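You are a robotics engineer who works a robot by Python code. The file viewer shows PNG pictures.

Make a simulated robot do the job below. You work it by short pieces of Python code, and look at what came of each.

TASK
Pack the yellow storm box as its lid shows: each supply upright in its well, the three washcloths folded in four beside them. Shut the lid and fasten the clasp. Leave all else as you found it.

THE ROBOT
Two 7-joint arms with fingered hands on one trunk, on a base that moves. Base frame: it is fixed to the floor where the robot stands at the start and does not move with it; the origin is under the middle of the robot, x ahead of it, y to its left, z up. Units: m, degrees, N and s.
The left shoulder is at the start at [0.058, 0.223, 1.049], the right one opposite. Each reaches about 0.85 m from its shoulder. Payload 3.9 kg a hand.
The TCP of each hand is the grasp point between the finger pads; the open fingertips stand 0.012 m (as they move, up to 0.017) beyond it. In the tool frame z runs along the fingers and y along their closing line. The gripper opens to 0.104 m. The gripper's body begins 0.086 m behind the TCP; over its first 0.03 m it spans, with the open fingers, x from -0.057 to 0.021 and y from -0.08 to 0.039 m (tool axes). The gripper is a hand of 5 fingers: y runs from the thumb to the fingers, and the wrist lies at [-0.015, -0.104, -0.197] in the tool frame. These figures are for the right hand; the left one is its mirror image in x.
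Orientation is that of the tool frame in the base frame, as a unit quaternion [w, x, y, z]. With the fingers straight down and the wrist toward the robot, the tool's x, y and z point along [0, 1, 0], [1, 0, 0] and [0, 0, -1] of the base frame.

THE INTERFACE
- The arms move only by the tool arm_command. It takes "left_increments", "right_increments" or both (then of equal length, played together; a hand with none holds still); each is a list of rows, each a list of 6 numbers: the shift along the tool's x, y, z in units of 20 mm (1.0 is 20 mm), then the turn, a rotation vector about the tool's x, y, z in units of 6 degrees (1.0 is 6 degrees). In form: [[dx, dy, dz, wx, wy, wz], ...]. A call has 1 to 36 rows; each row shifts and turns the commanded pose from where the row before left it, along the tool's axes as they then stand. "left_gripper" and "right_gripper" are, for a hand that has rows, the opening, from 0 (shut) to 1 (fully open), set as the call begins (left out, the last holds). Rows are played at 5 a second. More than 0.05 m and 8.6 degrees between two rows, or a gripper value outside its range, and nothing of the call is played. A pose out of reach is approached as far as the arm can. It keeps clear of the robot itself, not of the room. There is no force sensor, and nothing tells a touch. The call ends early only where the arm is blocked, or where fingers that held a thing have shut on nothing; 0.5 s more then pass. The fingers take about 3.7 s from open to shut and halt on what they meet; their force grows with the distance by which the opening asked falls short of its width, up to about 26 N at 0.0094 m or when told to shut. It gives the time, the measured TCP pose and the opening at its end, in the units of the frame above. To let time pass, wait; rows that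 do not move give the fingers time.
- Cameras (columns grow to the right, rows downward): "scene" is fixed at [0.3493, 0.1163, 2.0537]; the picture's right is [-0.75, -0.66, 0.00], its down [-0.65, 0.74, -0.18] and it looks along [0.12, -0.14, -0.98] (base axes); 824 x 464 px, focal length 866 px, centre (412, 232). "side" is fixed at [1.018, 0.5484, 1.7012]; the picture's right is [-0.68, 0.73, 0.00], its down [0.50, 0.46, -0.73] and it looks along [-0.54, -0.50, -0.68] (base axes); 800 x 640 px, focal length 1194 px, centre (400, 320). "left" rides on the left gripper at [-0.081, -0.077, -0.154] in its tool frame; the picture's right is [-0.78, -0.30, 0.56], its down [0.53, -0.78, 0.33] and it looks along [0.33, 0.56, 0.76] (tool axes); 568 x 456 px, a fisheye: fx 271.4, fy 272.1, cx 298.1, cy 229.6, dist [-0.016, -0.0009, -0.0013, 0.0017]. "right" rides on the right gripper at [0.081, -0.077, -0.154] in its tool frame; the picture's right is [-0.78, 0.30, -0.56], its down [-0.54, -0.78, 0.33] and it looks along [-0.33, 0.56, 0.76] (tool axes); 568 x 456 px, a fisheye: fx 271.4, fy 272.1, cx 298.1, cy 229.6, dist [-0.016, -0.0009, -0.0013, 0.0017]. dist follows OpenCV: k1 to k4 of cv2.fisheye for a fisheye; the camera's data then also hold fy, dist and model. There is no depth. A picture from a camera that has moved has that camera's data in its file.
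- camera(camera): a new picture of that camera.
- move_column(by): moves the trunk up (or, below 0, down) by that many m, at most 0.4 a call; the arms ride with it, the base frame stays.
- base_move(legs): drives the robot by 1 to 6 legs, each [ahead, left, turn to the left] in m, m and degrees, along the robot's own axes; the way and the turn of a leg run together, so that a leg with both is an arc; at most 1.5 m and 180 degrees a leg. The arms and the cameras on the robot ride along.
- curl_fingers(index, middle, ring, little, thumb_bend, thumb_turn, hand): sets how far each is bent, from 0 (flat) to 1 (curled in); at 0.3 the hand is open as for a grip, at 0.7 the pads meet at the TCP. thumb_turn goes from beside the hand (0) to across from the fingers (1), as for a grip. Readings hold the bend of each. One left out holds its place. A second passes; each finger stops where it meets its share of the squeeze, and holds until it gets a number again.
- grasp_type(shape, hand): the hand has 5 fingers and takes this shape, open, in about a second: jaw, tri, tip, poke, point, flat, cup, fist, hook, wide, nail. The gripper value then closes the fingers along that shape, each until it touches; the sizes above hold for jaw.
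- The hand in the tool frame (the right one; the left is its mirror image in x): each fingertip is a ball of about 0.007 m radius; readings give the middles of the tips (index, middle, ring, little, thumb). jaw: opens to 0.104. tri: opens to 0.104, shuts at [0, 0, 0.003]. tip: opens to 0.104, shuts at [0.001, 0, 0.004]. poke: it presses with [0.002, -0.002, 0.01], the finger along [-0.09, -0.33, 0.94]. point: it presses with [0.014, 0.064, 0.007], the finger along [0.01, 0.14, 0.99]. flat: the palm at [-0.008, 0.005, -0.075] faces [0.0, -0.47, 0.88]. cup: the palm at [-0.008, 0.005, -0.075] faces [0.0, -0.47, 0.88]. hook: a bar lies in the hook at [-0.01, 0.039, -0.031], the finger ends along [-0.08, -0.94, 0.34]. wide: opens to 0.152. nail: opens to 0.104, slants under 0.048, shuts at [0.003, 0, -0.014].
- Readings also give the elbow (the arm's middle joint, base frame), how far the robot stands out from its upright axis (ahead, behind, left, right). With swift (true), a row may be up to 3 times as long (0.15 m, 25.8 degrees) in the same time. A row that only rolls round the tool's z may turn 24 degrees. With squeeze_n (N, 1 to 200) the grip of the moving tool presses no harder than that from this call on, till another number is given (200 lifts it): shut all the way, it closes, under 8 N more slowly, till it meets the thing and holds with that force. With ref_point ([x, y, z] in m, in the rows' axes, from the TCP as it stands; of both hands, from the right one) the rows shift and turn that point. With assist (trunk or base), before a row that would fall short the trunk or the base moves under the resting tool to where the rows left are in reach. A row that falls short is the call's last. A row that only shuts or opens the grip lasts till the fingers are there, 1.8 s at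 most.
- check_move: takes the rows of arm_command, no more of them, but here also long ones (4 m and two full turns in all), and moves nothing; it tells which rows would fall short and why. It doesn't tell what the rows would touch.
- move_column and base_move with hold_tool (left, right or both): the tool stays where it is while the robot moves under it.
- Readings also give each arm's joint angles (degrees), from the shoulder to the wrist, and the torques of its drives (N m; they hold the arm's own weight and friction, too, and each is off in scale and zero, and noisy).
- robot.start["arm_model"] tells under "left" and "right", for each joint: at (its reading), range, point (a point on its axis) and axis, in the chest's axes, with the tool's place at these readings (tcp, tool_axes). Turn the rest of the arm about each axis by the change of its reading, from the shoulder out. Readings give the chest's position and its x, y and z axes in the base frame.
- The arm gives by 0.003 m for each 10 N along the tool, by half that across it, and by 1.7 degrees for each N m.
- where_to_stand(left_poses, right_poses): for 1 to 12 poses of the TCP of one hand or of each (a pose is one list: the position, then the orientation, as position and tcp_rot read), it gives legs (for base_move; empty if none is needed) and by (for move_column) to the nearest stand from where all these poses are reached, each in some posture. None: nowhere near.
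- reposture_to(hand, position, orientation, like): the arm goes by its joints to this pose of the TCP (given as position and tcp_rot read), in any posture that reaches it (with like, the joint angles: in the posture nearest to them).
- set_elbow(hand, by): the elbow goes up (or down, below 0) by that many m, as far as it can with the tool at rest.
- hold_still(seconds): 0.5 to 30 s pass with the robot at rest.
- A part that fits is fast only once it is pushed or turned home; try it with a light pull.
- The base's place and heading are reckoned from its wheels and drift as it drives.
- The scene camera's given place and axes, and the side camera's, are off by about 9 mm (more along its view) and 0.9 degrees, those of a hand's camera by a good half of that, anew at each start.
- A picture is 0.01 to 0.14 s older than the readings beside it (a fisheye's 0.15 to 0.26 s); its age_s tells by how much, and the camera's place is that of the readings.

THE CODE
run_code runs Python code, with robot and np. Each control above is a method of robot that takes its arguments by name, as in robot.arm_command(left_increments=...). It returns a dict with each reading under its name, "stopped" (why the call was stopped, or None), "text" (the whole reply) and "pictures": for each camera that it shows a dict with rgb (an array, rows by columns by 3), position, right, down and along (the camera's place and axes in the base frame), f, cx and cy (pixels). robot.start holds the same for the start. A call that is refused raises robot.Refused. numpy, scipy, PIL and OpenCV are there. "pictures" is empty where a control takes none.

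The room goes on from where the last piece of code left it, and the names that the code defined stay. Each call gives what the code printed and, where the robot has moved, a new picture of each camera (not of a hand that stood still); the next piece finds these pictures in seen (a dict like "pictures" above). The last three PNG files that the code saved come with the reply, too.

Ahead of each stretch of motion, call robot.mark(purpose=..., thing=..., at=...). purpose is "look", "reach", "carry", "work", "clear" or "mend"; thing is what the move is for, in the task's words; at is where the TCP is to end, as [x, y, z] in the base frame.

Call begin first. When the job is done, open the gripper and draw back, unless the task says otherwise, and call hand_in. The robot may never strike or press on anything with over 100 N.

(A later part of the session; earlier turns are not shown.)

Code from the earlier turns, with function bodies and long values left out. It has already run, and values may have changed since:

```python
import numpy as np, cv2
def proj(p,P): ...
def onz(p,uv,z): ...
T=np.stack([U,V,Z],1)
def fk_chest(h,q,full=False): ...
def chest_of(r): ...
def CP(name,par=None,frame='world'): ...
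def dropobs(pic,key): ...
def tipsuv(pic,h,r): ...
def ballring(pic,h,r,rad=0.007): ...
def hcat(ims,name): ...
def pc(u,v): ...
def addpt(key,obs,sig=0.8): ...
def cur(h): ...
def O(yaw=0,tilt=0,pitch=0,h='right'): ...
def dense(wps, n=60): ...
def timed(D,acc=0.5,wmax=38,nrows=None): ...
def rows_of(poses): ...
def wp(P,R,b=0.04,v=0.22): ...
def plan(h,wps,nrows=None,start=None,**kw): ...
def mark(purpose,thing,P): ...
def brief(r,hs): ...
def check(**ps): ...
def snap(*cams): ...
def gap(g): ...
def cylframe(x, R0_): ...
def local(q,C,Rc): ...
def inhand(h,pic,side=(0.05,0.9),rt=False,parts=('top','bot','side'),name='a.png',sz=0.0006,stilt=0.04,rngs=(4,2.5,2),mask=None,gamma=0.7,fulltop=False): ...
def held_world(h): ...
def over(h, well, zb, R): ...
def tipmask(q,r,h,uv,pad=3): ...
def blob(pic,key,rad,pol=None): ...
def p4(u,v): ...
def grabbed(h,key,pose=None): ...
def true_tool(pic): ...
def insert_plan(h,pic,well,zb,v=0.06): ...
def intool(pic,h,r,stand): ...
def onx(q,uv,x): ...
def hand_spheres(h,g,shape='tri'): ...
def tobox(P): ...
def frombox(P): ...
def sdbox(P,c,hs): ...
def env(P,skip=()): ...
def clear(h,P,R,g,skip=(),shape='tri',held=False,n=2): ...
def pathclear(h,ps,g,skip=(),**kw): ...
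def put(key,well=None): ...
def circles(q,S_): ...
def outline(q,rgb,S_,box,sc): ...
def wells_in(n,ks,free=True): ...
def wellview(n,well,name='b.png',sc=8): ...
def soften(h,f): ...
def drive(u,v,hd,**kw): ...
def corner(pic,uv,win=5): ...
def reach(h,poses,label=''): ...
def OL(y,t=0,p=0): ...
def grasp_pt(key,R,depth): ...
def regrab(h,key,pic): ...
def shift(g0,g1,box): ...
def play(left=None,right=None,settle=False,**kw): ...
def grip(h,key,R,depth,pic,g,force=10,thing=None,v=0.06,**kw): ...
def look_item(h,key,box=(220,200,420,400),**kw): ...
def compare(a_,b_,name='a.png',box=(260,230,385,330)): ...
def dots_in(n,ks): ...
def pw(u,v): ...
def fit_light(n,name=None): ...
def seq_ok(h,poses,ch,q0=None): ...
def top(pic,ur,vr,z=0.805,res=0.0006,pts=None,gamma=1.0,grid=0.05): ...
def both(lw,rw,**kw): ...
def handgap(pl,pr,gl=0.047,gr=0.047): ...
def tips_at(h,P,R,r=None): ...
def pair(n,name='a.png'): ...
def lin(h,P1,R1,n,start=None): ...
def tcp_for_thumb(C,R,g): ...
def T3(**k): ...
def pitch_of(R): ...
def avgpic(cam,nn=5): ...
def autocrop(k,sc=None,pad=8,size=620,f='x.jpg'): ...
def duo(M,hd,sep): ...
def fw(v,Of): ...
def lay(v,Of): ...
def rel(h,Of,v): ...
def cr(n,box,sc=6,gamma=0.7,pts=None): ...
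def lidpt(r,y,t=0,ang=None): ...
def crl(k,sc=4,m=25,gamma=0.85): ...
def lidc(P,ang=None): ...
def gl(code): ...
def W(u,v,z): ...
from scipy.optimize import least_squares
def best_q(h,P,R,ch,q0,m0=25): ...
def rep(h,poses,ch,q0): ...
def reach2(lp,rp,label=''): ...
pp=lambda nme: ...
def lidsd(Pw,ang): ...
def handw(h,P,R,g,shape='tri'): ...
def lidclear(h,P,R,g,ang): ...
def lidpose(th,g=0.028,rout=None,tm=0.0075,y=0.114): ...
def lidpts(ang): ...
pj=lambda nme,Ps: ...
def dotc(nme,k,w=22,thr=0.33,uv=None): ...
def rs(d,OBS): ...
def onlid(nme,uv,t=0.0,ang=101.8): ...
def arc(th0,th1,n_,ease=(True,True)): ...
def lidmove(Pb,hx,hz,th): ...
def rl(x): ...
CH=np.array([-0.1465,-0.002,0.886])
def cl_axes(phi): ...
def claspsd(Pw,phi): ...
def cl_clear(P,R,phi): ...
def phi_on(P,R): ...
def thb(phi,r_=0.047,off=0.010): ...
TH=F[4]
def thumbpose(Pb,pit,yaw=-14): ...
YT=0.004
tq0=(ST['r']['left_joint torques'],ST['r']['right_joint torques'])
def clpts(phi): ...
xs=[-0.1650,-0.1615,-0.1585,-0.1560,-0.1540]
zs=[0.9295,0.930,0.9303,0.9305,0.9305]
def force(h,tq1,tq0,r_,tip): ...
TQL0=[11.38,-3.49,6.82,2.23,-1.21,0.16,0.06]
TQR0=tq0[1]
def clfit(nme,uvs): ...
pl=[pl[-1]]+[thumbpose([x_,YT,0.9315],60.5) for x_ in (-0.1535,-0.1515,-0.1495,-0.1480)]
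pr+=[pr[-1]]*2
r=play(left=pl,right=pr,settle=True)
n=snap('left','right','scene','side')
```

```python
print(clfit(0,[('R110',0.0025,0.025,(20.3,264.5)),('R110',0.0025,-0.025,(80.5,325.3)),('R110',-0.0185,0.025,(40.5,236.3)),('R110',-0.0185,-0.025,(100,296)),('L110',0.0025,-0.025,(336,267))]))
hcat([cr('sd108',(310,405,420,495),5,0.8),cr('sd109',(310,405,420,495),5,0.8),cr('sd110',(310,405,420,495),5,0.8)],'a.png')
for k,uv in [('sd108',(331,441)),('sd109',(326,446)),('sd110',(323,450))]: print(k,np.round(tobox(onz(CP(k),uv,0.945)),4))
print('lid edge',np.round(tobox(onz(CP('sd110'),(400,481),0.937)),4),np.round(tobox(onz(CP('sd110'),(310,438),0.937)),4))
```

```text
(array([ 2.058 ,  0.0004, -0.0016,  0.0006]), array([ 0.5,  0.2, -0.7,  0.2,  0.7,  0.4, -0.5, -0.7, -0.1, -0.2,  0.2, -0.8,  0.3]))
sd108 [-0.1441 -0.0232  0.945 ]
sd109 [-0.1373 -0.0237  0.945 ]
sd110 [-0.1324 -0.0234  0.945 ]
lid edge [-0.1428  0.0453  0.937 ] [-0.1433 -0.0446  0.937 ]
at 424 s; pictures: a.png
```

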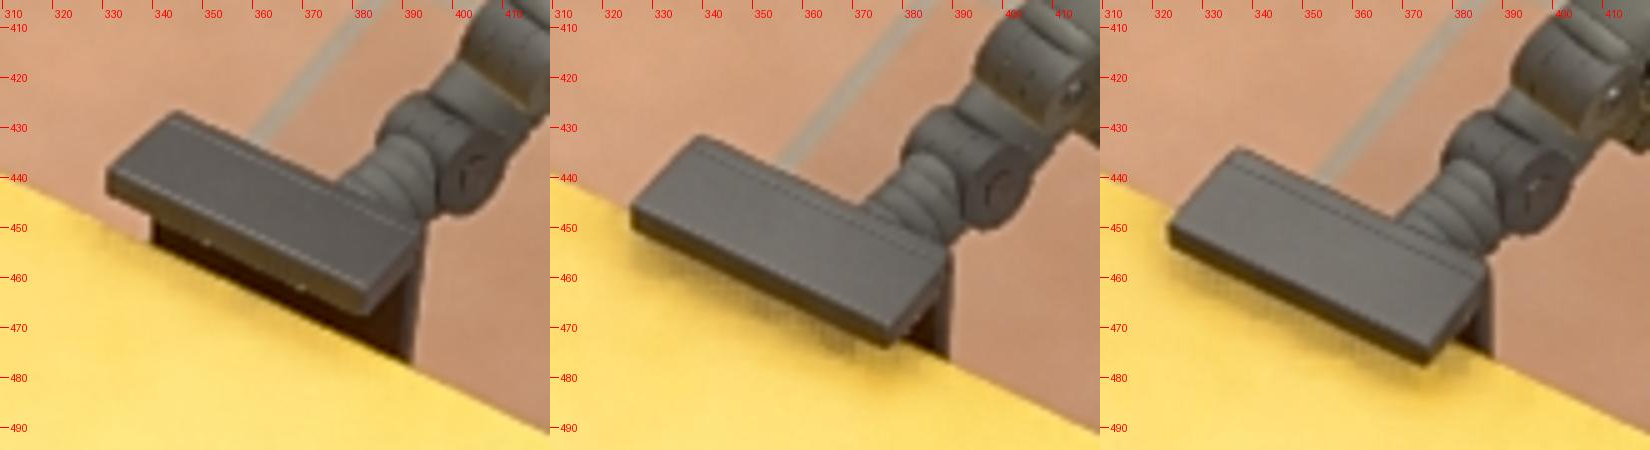

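```python
pl=[pl[-1]]+[thumbpose([x_,YT,0.932],60.5) for x_ in (-0.1460,-0.1440,-0.1420)]
mark('work','clasp',pl[-1][0])
r=play(left=pl,settle=True)
print('cmd',pl[-1][0]); print(r['left_fingertips'][4])
print('left',force('left',r['left_joint torques'],TQL0,r,TH)); print('right',force('right',r['right_joint torques'],TQR0,r,[0,0,0.004]))
n=snap('left','right','scene','side')
hcat([cr('sd110',(310,405,420,495),7,0.8),cr(n[3],(310,405,420,495),7,0.8)],'a.png')
hcat([cr(n[0],(240,230,400,390),5,0.7,pts=pj(n[0],clpts(0))),cr(n[1],(0,210,160,390),5,0.7,pts=pj(n[1],clpts(0)))],'b.png')
```

```text
t 425.3 stopped None chest z 1.191
 left [ 0.5759 -0.0339  0.9545] y [ 0.495 -0.111  0.862] z [ 0.837 -0.206 -0.507] gap 0.1184 J [46.0, 10.4, -93.0, 109.1, -52.1, -84.4, 86.9] elbow [0.4  0.33 0.95]
cmd [ 0.5871 -0.0324  0.9521]
[-0.0014, -0.0346, 0.0032]
left (array([19.9, -0.3, -2.6]), array([-0.4, -0.2,  0.5, -0. ,  0. , -0.1, -0. ]))
right (array([  0.9,  -1.3, -11.8]), array([ 0.3, -0.4, -0.3, -0.1,  0.3,  0.4, -0. ]))
pics ['L111', 'R111', 'sc111', 'sd111']
at 426 s; pictures: scene, left, side, a.png, b.png
```

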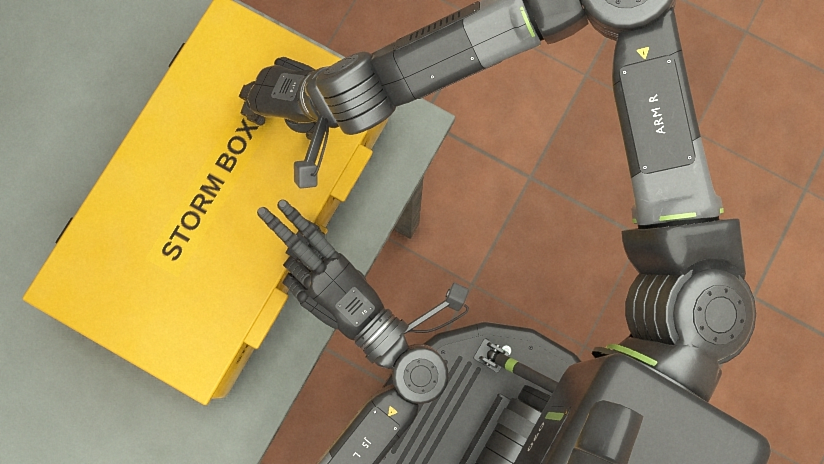

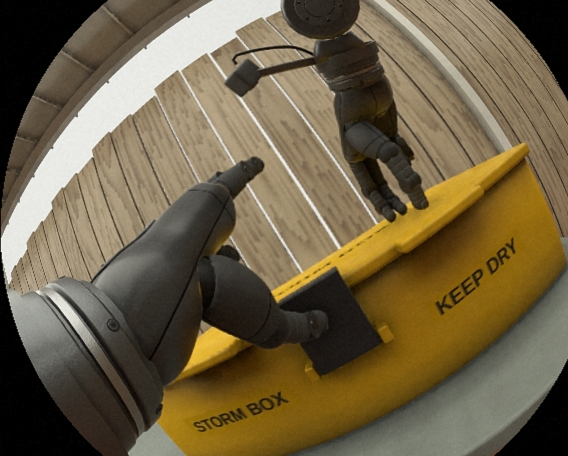

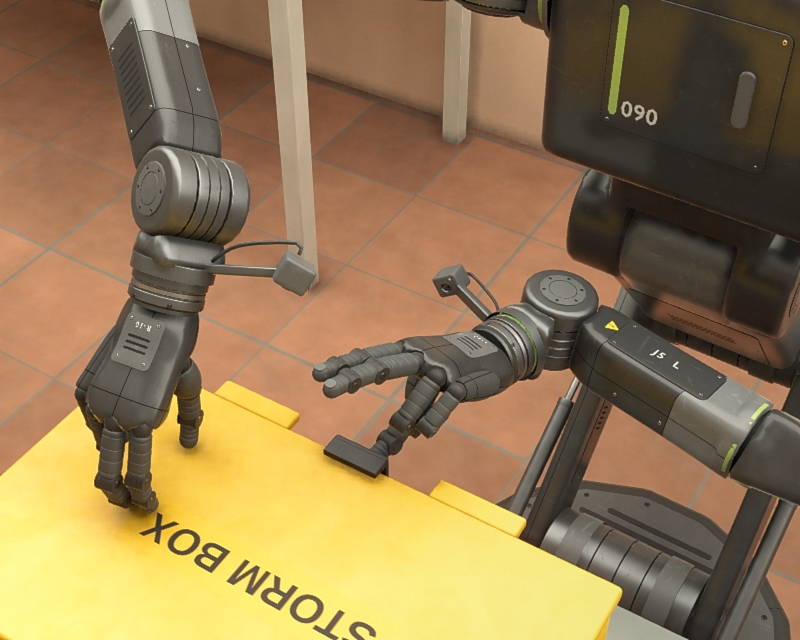

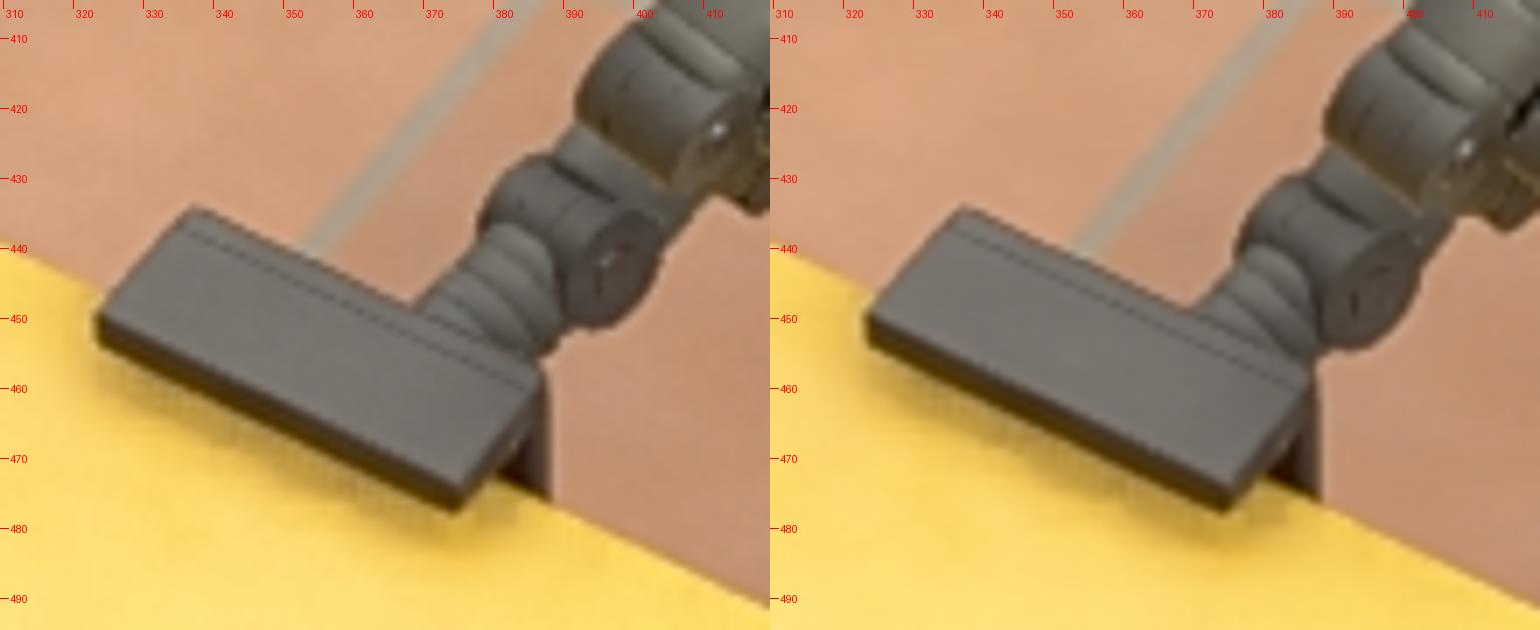

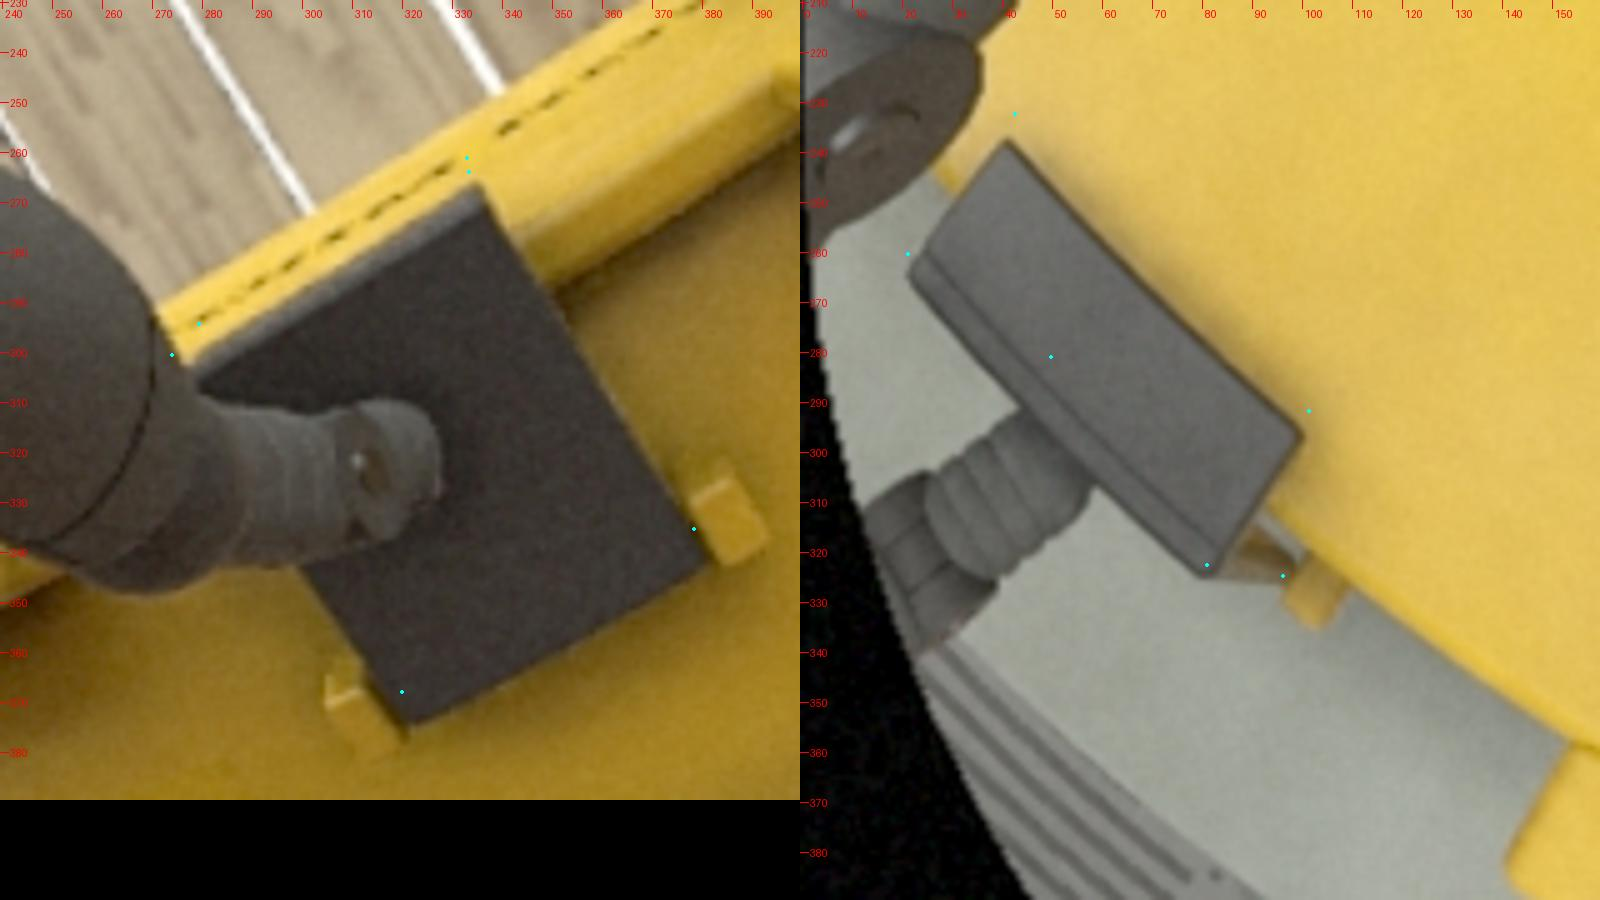

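```python
TH=np.array([0.0002,-0.0214,0.003])
Pt,Rt_=thumbpose([-0.1505,0.108,0.9135],57,-18)
lw=[wp(*thumbpose([-0.182,0.006,0.930],60.5),0.012,0.10),wp(*thumbpose([-0.190,0.095,0.9135],57,-18),0.015,0.14),wp(Pt,Rt_,0,0.08)]
pl=plan('left',lw,start=pl[-1])
pr0=(np.array([0.68,-0.16,0.941]),O(8))
pr=[pr0]*2+plan('right',[wp([0.675,-0.165,0.985],O(8),0,0.10)],start=pr0); pr+=[pr[-1]]*(len(pl)-len(pr))
for P,R in pl[2:]: print(np.round(P,3),{k:float(v) for k,v in cl_clear(P,R,0).items()})
handgap(pl,pr); t=check(left=pl,right=pr)
```

```text
[ 0.555 -0.031  0.95 ] {'thumb': 17.9, 'rest': 35.3, 'lid': 28.9, 'wall': 32.9, 'table': 120.7}
[ 0.545 -0.009  0.946] {'thumb': 28.4, 'rest': 47.9, 'lid': 39.2, 'wall': 43.1, 'table': 116.4}
[0.542 0.017 0.941] {'thumb': 42.2, 'rest': 46.0, 'lid': 30.3, 'wall': 45.5, 'table': 111.5}
[0.54  0.044 0.936] {'thumb': 63.9, 'rest': 51.6, 'lid': 27.8, 'wall': 47.9, 'table': 106.5}
[0.552 0.062 0.933] {'thumb': 73.9, 'rest': 61.5, 'lid': 18.1, 'wall': 35.1, 'table': 104.1}
[0.567 0.067 0.933] {'thumb': 75.0, 'rest': 65.6, 'lid': 9.6, 'wall': 20.4, 'table': 104.1}
[0.578 0.071 0.933] {'thumb': 77.5, 'rest': 70.2, 'lid': 4.1, 'wall': 9.6, 'table': 104.1}
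hand gap mm [ 84.  86.  92. 120. 156. 185. 196. 196. 198.]
check: every row is in reach
left fingertips at the last pose, as now bent (base frame): [[0.589, 0.167, 1.027], [0.6, 0.189, 1.033], [0.511, 0.212, 0.957], [0.505, 0.223, 0.96], [0.543, 0.181, 0.902]]
right fingertips at the last pose, as now bent (base frame): [[0.729, -0.01, 0.981], [0.734, -0.027, 0.981], [0.701, -0.056, 1.04], [0.703, -0.067, 1.046], [0.666, -0.042, 0.982]]
at 426 s; pictures: scene, side
```

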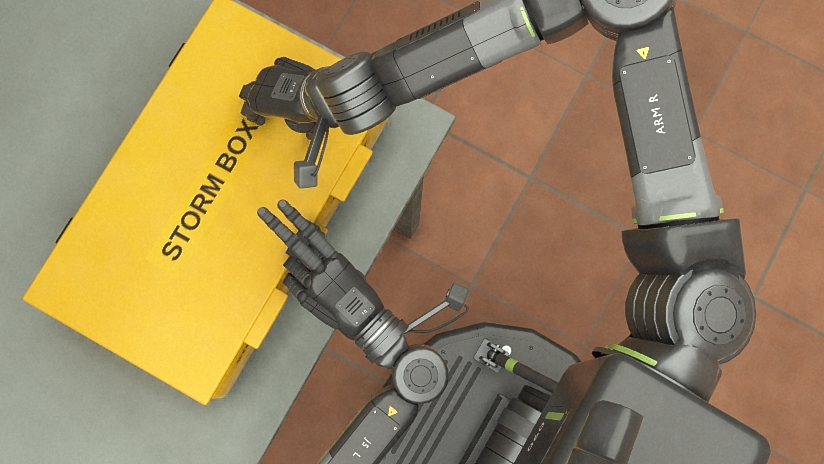

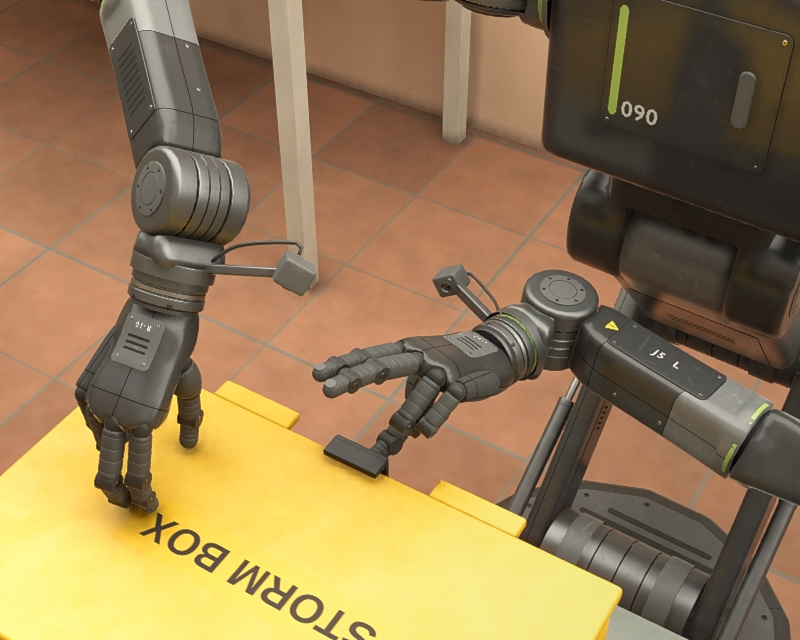

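```python
mark('reach','lid',pl[-1][0])
r=play(left=pl,right=pr,settle=True)
print(r['left_fingertips'][4], np.round(tobox(tips_at('left',*cur('left'))[4]),4))
TQ1=r['left_joint torques']
n=snap('left','right','scene','side'); pair(n[:2],'a.png')
hcat([cr('sd111',(310,405,420,495),7,0.8),cr(n[3],(310,405,420,495),7,0.8)],'b.png')
```

```text
t 428.8 stopped None chest z 1.192
 left [0.5779 0.0706 0.933 ] y [ 0.523 -0.158  0.838] z [ 0.803 -0.239 -0.546] gap 0.1067 J [47.8, 31.7, -96.4, 121.8, -52.3, -77.7, 94.7] elbow [0.38 0.45 0.99]
 right [ 0.6756 -0.1643  0.9848] y [ 0.991  0.135 -0.001] z [-0.001  0.001 -1.   ] gap 0.0549 J [112.9, 53.2, -119.2, 107.2, -112.7, 50.3, -123.1] elbow [ 0.37 -0.4   1.25]
[-0.0004, -0.0223, 0.003] [-0.1508  0.1076  0.9127]
pics ['L112', 'R112', 'sc112', 'sd112']
at 429 s; pictures: scene, right, left, side, a.png, b.png
```

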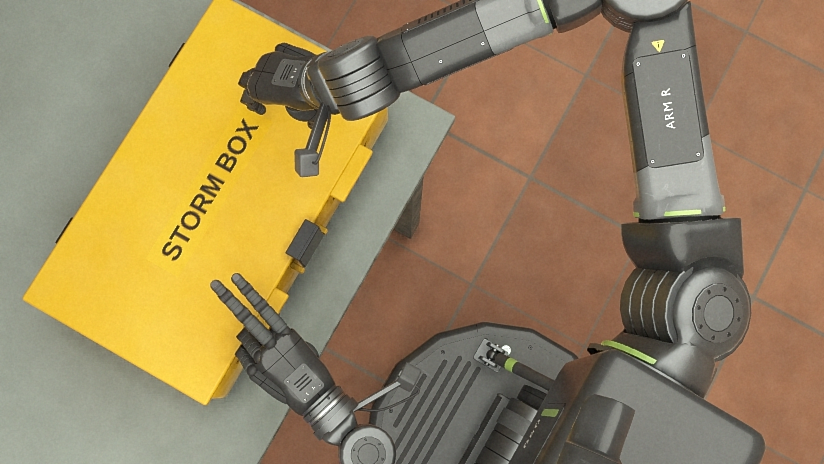

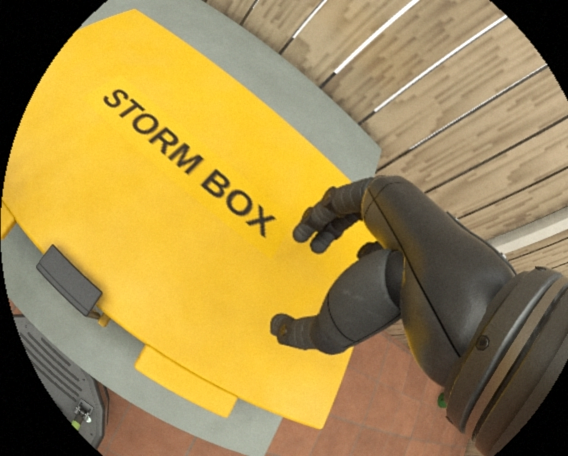

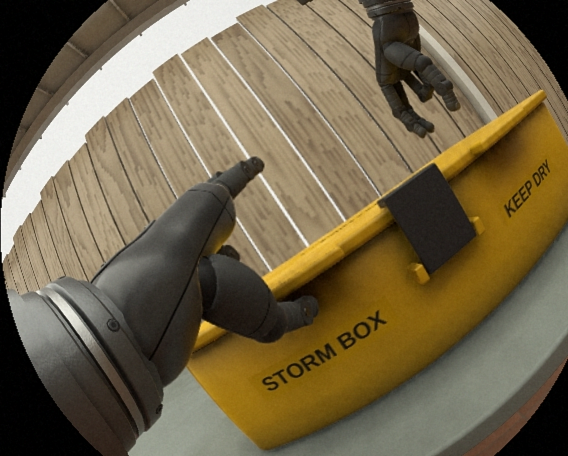

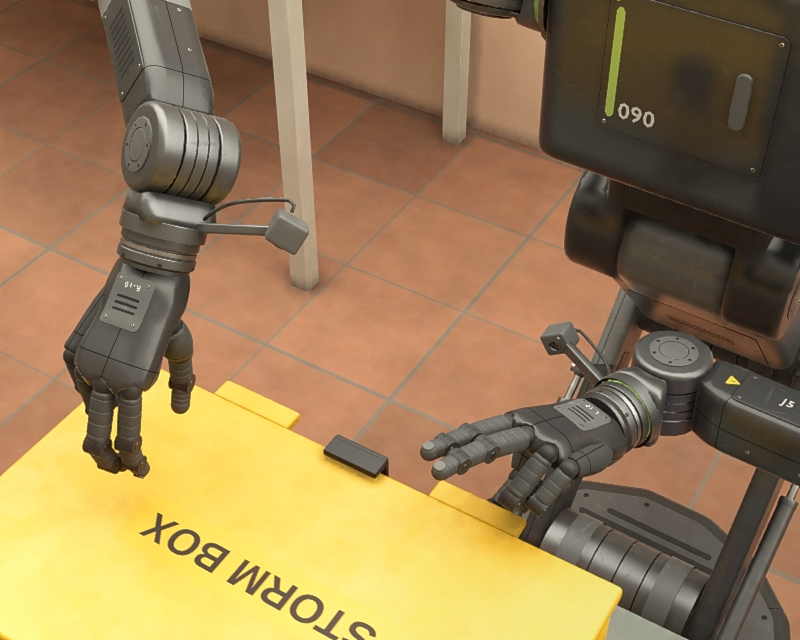

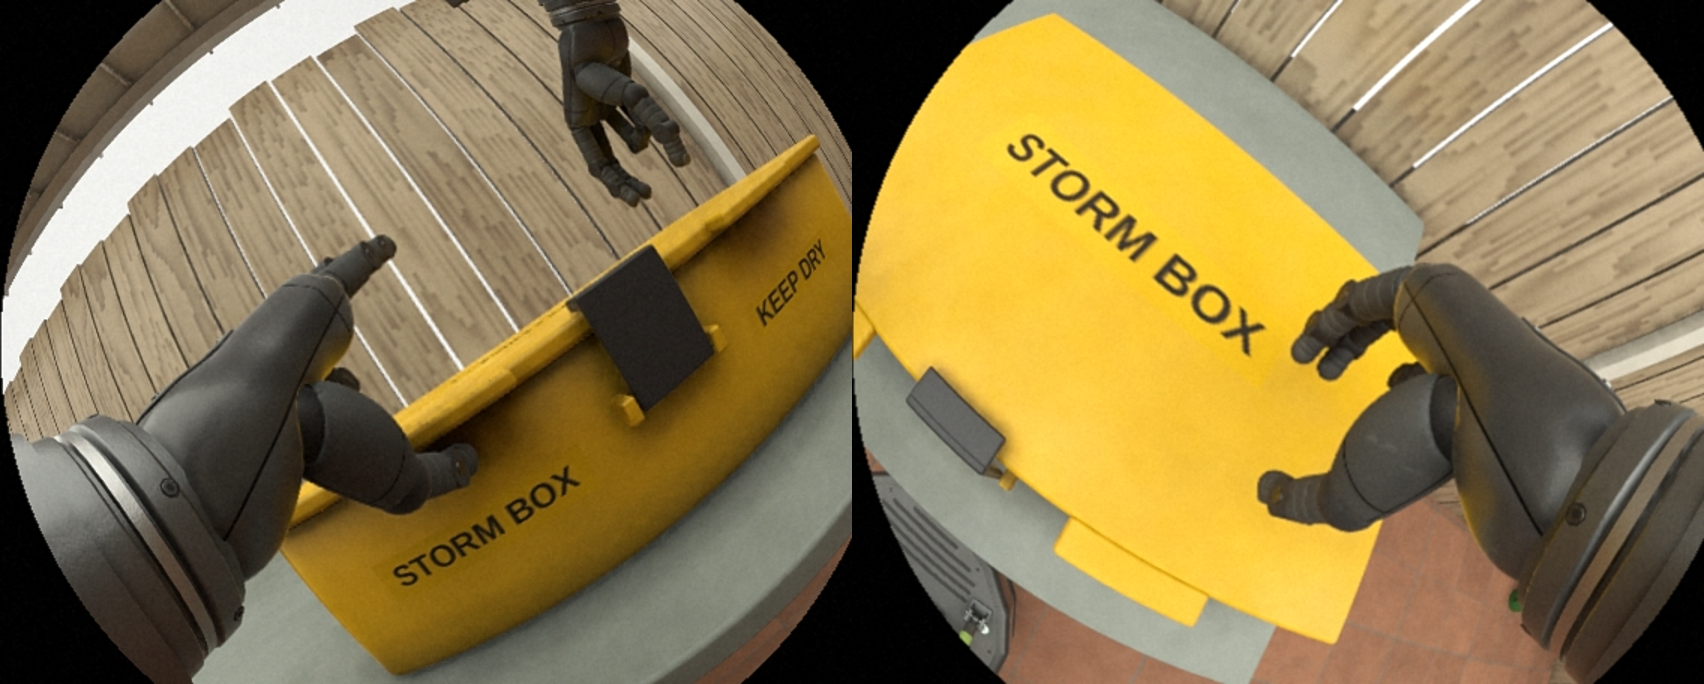

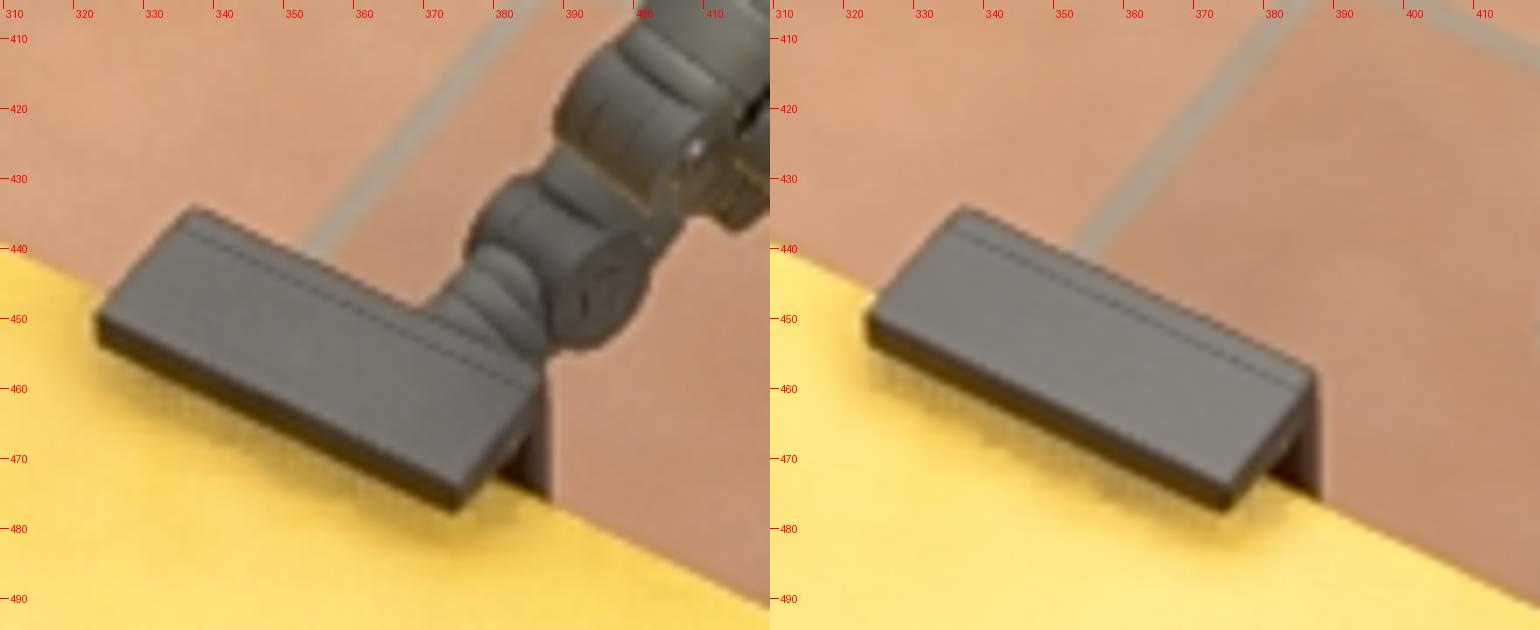

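```python
P0,R0=pl[-1]
pu=[(P0+np.array([0,0,dz]),R0) for dz in (0,0.005,0.009,0.012,0.014)]
mark('work','clasp',pu[-1][0])
r=play(left=pu,settle=True)
print('cmd',pu[-1][0],r['left_fingertips'][4], np.round(tobox(tips_at('left',*cur('left'))[4]),4), force('left',r['left_joint torques'],TQ1,r,TH))
n=snap('left','right','scene','side')
hcat([cr('sd112',(310,405,640,640),2.5 if False else 2,0.9),cr(n[3],(310,405,640,640),2,0.9)],'a.png')
hcat([cr('L112',(250,140,500,340),3,0.8),cr(n[0],(250,140,500,340),3,0.8)],'b.png')
```

```text
t 430.1 stopped None chest z 1.192
 left [0.5783 0.0704 0.9454] y [ 0.523 -0.158  0.838] z [ 0.803 -0.239 -0.546] gap 0.1114 J [48.4, 31.9, -95.4, 123.5, -50.8, -77.9, 92.9] elbow [0.38 0.45 0.99]
cmd [0.5775 0.0706 0.9471] [0.0004, -0.0262, 0.004] [-0.1512  0.1086  0.9213] (array([1.7, 0.3, 4. ]), array([-0. , -0.1, -0. , -0.1, -0.2, -0.2,  0. ]))
pics ['L113', 'R113', 'sc113', 'sd113']
at 431 s; pictures: scene, left, side, a.png, b.png
```

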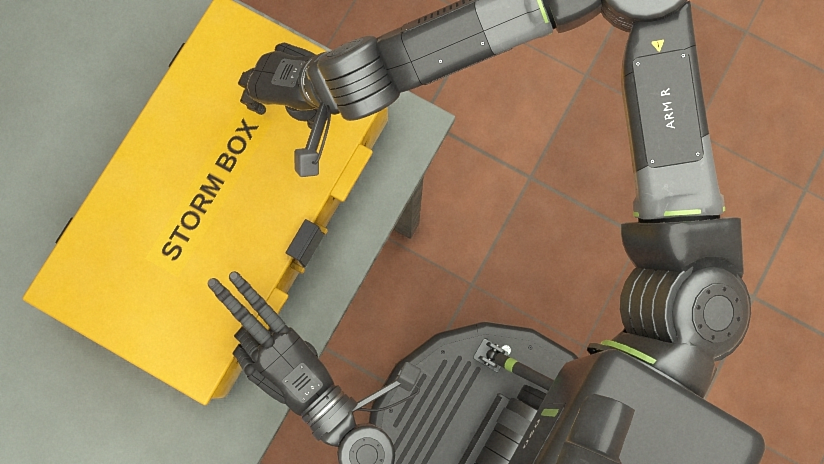

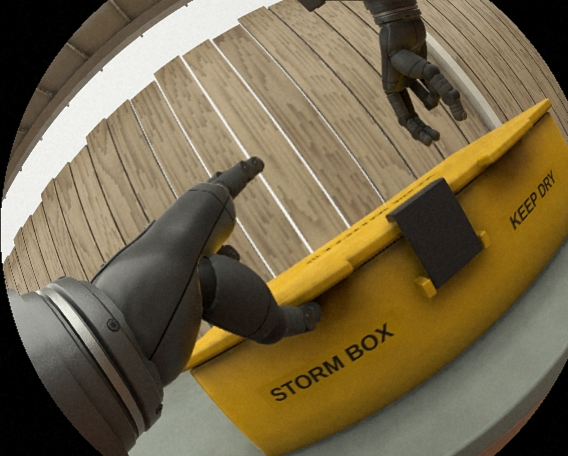

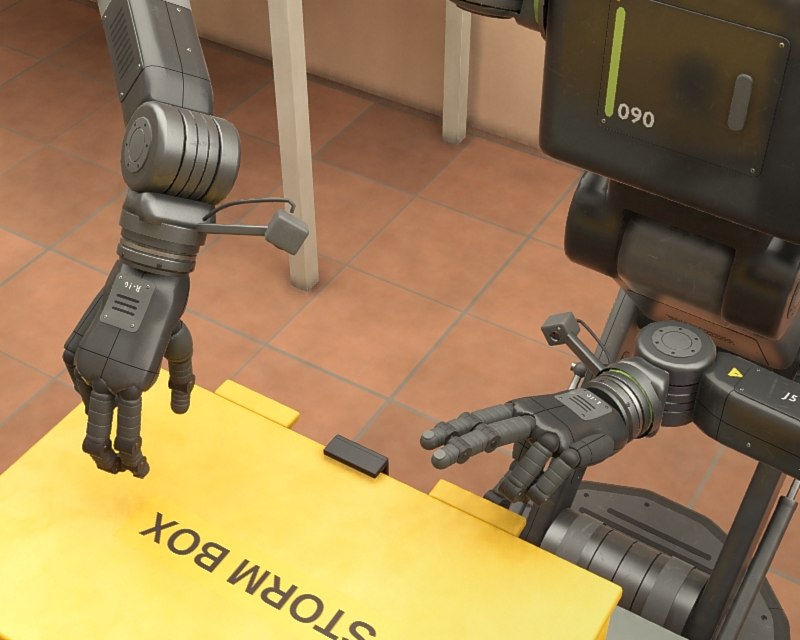

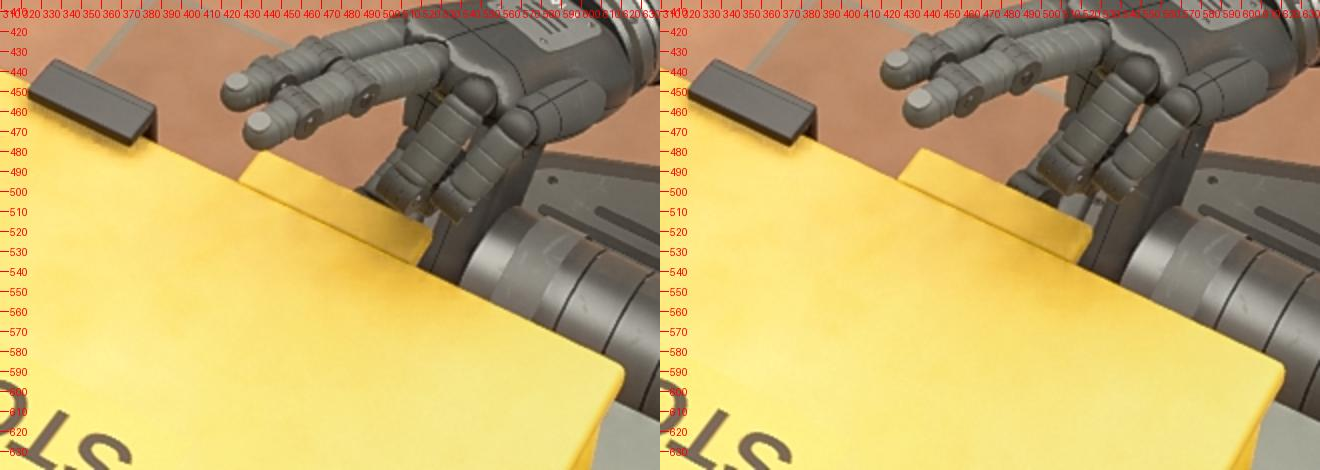

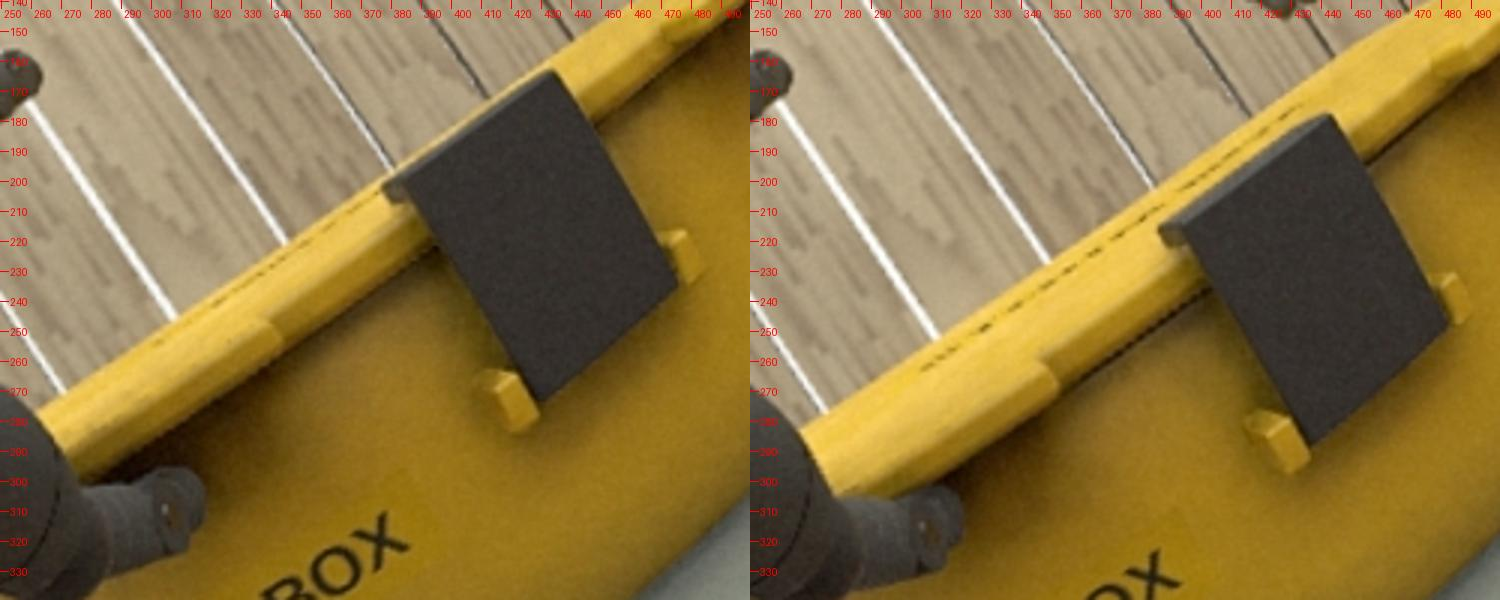

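```python
lw=[wp(P0+np.array([-0.012,0.002,0.0]),R0,0.006,0.08),wp([0.52,0.095,0.94],OL(-15,0,54),0.03,0.16),wp([0.50,0.25,1.03],OL(-5,0,30),0,0.2)]
rw=[wp([0.655,-0.19,1.04],O(8,0,3),0.04,0.16),wp([0.57,-0.27,1.07],O(6,0,12),0,0.2)]
pl=plan('left',lw,start=pu[-1]); pr=plan('right',rw,nrows=len(pl)-1)
pathclear('left',pl[3:],0.06); pathclear('right',pr,0.1); handgap(pl,pr)
t=check(left=pl,right=pr); assert 'fall short' not in t
mark('clear','storm box',pl[-1][0])
r=play(left=pl,right=pr,left_gripper=1.0,right_gripper=1.0,settle=True)
print(r['left_finger_gap'],r['right_finger_gap'])
n=snap('left','right','scene','side')
hcat([cr('sd112',(300,405,540,560),3,0.9),cr(n[3],(300,405,540,560),3,0.9)],'a.png')
hcat([cr('sc0',(0,0,470,464),2,1.0),cr(n[2],(0,0,470,464),2,1.0)],'b.png')
```

```text
clear mm (row): [(35.9, 'lid', 1), (50.1, 'front', 1), (86.5, 'leftw', 2), (102.5, 'foam', 1), (116.9, 'table', 1)]
clear mm (row): [(35.6, 'lid', 1), (56.0, 'front', 1), (105.7, 'rightw', 1), (129.6, 'back', 1), (238.3, 'clasp', 7), (240.8, 'table', 7)]
hand gap mm [187. 200. 222. 251. 281. 309. 325. 339. 353. 360.]
check: left hand would fall short: row 5, 6, 7, 8, 9 (row 5: joint 4 at its end (1 is at the shoulder); short by 0.018 m and 2.0 degrees; the last pose is in reach with the trunk moved by -0.25 m; with assist the robot looks for a place from which the rows are in reach)
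left fingertips at the last pose, as now bent (base frame): [[0.519, 0.339, 1.098], [0.527, 0.363, 1.1], [0.411, 0.364, 1.074], [0.405, 0.375, 1.079], [0.427, 0.341, 1.013]]
right fingertips at the last pose, as now bent (base frame): [[0.646, -0.136, 1.073], [0.652, -0.152, 1.073], [0.606, -0.184, 1.122], [0.607, -0.195, 1.128], [0.583, -0.165, 1.059]]
Traceback (most recent call last):
  File "code211", line 5, in <module>
    t=check(left=pl,right=pr); assert 'fall short' not in t
                                      ^^^^^^^^^^^^^^^^^^^^^
AssertionError
at 431 s; pictures: scene, side
```

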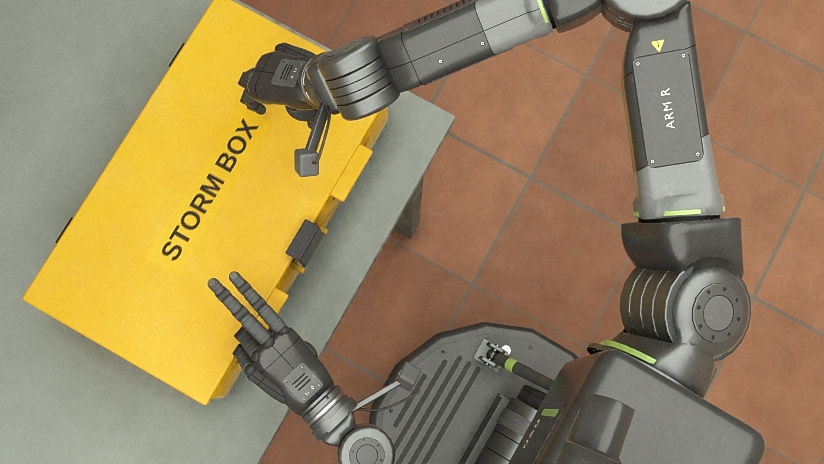

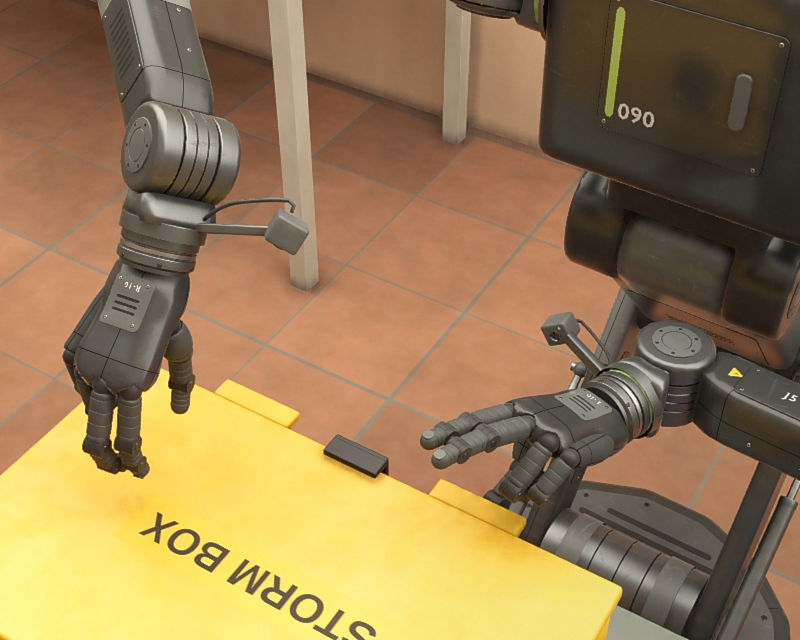

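```python
lw=[wp(P0+np.array([-0.012,0.002,0.0]),R0,0.006,0.08),wp([0.535,0.09,0.94],OL(-20,0,48),0.02,0.16),wp([0.545,0.22,1.0],OL(-12,0,20),0.04,0.2),wp([0.58,0.35,1.07],OL(-4,0,8),0,0.2)]
pl=plan('left',lw,start=pu[-1]); pr=plan('right',rw,nrows=len(pl)-1)
for i,(P,R) in enumerate(pl):
    g_=min(0.104,0.027+0.028*0.2*i); print(i,np.round(P,3),lidclear('left',P,R,max(g_,0.05),0),clear('left',P,R,max(g_,0.027),skip=('lid','clasp'),n=1))
handgap(pl,pr)
t=check(left=pl,right=pr)
```

```text
0 [0.578 0.071 0.947] [22.7  3.7 16.5] [(7.2, 'front')]
1 [0.571 0.072 0.939] [14.8 13.6 13.1] [(15.4, 'front')]
2 [0.554 0.079 0.936] [10.3 25.9 21.1] [(23.4, 'front')]
3 [0.538 0.096 0.943] [16.4 38.2 35.9] [(34.5, 'front')]
4 [0.538 0.125 0.956] [27.1 41.5 54. ] [(44.3, 'front')]
5 [0.54  0.157 0.971] [38.1 59.8 63.3] [(55.1, 'front')]
6 [0.543 0.188 0.985] [49.5 65.1 74.5] [(66.5, 'front')]
7 [0.547 0.221 1.001] [62.8 75.5 94.4] [(79.8, 'front')]
8 [0.554 0.253 1.018] [ 82.   95.5 121.9] [(99.0, 'leftw')]
9 [0.562 0.285 1.035] [109.7 121.6 153.4] [(125.8, 'leftw')]
10 [0.571 0.316 1.052] [140.9 151.6 186.4] [(155.9, 'leftw')]
11 [0.577 0.34  1.065] [165.9 176.2 212.3] [(180.4, 'leftw')]
12 [0.58 0.35 1.07] [176.2 186.7 222.7] [(190.4, 'leftw')]
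hand gap mm [187. 198. 214. 232. 257. 284. 295. 307. 330. 360. 393. 419. 431.]
check: left hand would fall short: row 5, 6, 7, 8, 9, 10, 11, 12 (row 5: joint 4 at its end (1 is at the shoulder); short by 0.012 m and 2.0 degrees; another posture of the arm reaches the last pose; with assist the robot looks for a place from which the rows are in reach)
left fingertips at the last pose, as now bent (base frame): [[0.598, 0.456, 1.107], [0.606, 0.48, 1.104], [0.488, 0.479, 1.123], [0.485, 0.49, 1.13], [0.481, 0.453, 1.062]]
right fingertips at the last pose, as now bent (base frame): [[0.646, -0.136, 1.073], [0.652, -0.153, 1.074], [0.606, -0.184, 1.122], [0.607, -0.195, 1.128], [0.583, -0.165, 1.06]]
at 431 s; pictures: scene, side
```

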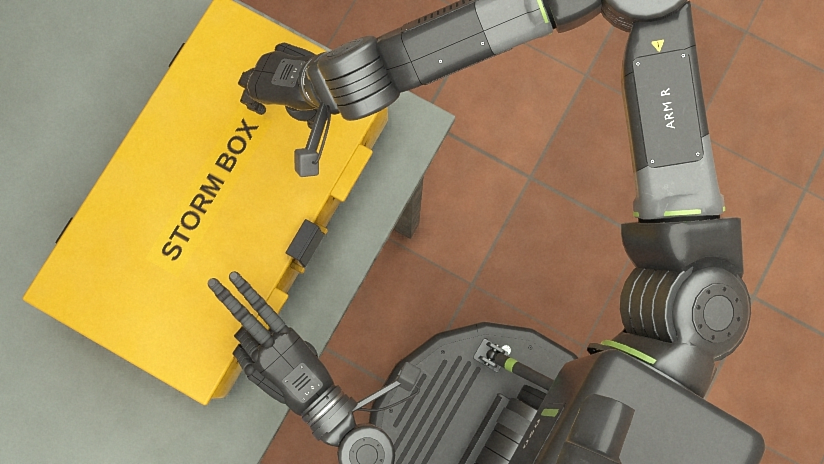

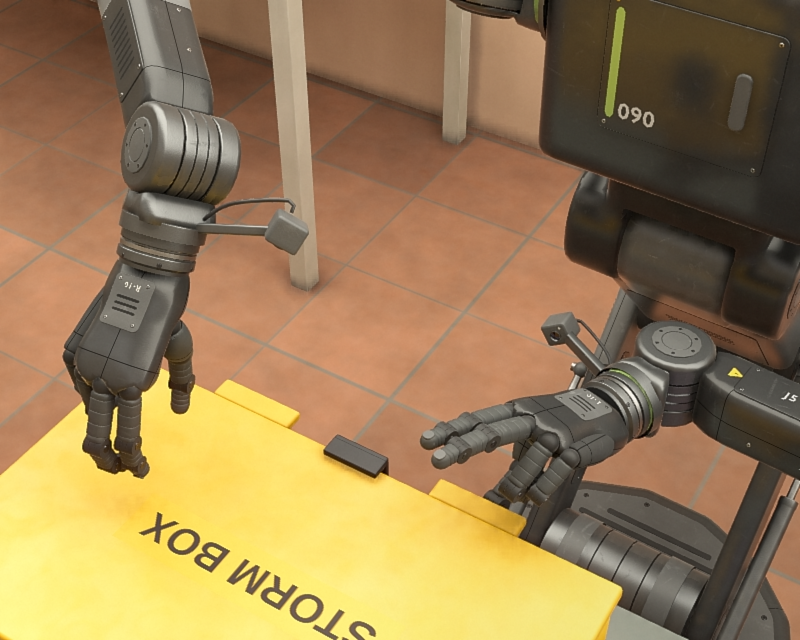

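```python
lw=[wp(P0+np.array([-0.012,0.0,0.0]),R0,0.006,0.08),wp([0.538,0.068,0.942],OL(-16,0,52),0.015,0.15),wp([0.555,0.07,1.03],OL(-8,0,28),0.04,0.2),wp([0.59,0.11,1.12],OL(-2,0,10),0,0.2)]
rw=[wp([0.66,-0.19,1.05],O(8,0,3),0.04,0.16),wp([0.59,-0.26,1.12],O(4,0,10),0,0.2)]
pl=plan('left',lw,start=pu[-1]); pr=plan('right',rw,nrows=len(pl)-1)
for i,(P,R) in enumerate(pl):
    g_=min(0.104,0.027+0.028*0.2*i); print(i,np.round(P,3),lidclear('left',P,R,max(g_,0.05),0),clear('left',P,R,max(g_,0.027),skip=('lid','clasp'),n=1))
handgap(pl,pr)
t=check(left=pl,right=pr); assert 'fall short' not in t
mark('clear','storm box',pl[-1][0])
r=play(left=pl,right=pr,left_gripper=1.0,right_gripper=1.0,settle=True)
print(r['left_finger_gap'],r['right_finger_gap'])
n=snap('left','right','scene','side')
hcat([cr('sd112',(300,405,540,560),3,0.9),cr(n[3],(300,405,540,560),3,0.9)],'a.png')
hcat([cr('sc0',(0,0,470,464),2,1.0),cr(n[2],(0,0,470,464),2,1.0)],'b.png')
```

```text
0 [0.578 0.071 0.947] [22.7  3.7 16.5] [(7.2, 'front')]
1 [0.57  0.071 0.938] [13.8 14.9 13. ] [(16.2, 'front')]
2 [0.548 0.069 0.939] [15.7 29.4 28.9] [(29.2, 'front')]
3 [0.542 0.068 0.962] [35.5 33.5 51.1] [(50.7, 'front')]
4 [0.547 0.069 0.988] [56.8 38.8 73.4] [(64.1, 'front')]
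5 [0.553 0.071 1.016] [81.8 58.6 99.5] [(83.1, 'front')]
6 [0.562 0.078 1.046] [109.5  86.2 130.1] [(108.5, 'front')]
7 [0.575 0.093 1.081] [140.1 120.1 164.2] [(140.0, 'front')]
8 [0.586 0.105 1.109] [165.  150.  191.8] [(168.4, 'front')]
9 [0.59 0.11 1.12] [175.  162.2 202.5] [(180.2, 'front')]
hand gap mm [187. 201. 215. 215. 210. 202. 172. 160. 166. 172.]
check: every row is in reach
left fingertips at the last pose, as now bent (base frame): [[0.653, 0.225, 1.16], [0.66, 0.25, 1.158], [0.542, 0.245, 1.173], [0.538, 0.256, 1.18], [0.538, 0.219, 1.111]]
right fingertips at the last pose, as now bent (base frame): [[0.664, -0.123, 1.122], [0.67, -0.14, 1.122], [0.624, -0.169, 1.173], [0.625, -0.18, 1.179], [0.6, -0.15, 1.111]]
t 432.9 stopped None chest z 1.190
 left [0.5898 0.1095 1.1202] y [ 0.985 -0.03   0.17 ] z [ 0.17  -0.005 -0.985] gap 0.1002 J [83.2, 20.9, -59.0, 121.1, 45.5, -114.3, 73.8] elbow [0.48 0.4  1.15]
 right [ 0.5894 -0.2612  1.1199] y [0.982 0.074 0.172] z [ 0.171  0.011 -0.985] gap 0.1039 J [135.2, 81.0, -114.5, 123.9, -104.7, 65.2, -137.6] elbow [ 0.23 -0.47  1.23]
0.1002 0.1039
pics ['L114', 'R114', 'sc114', 'sd114']
at 433 s; pictures: scene, right, left, side, a.png, b.png
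```

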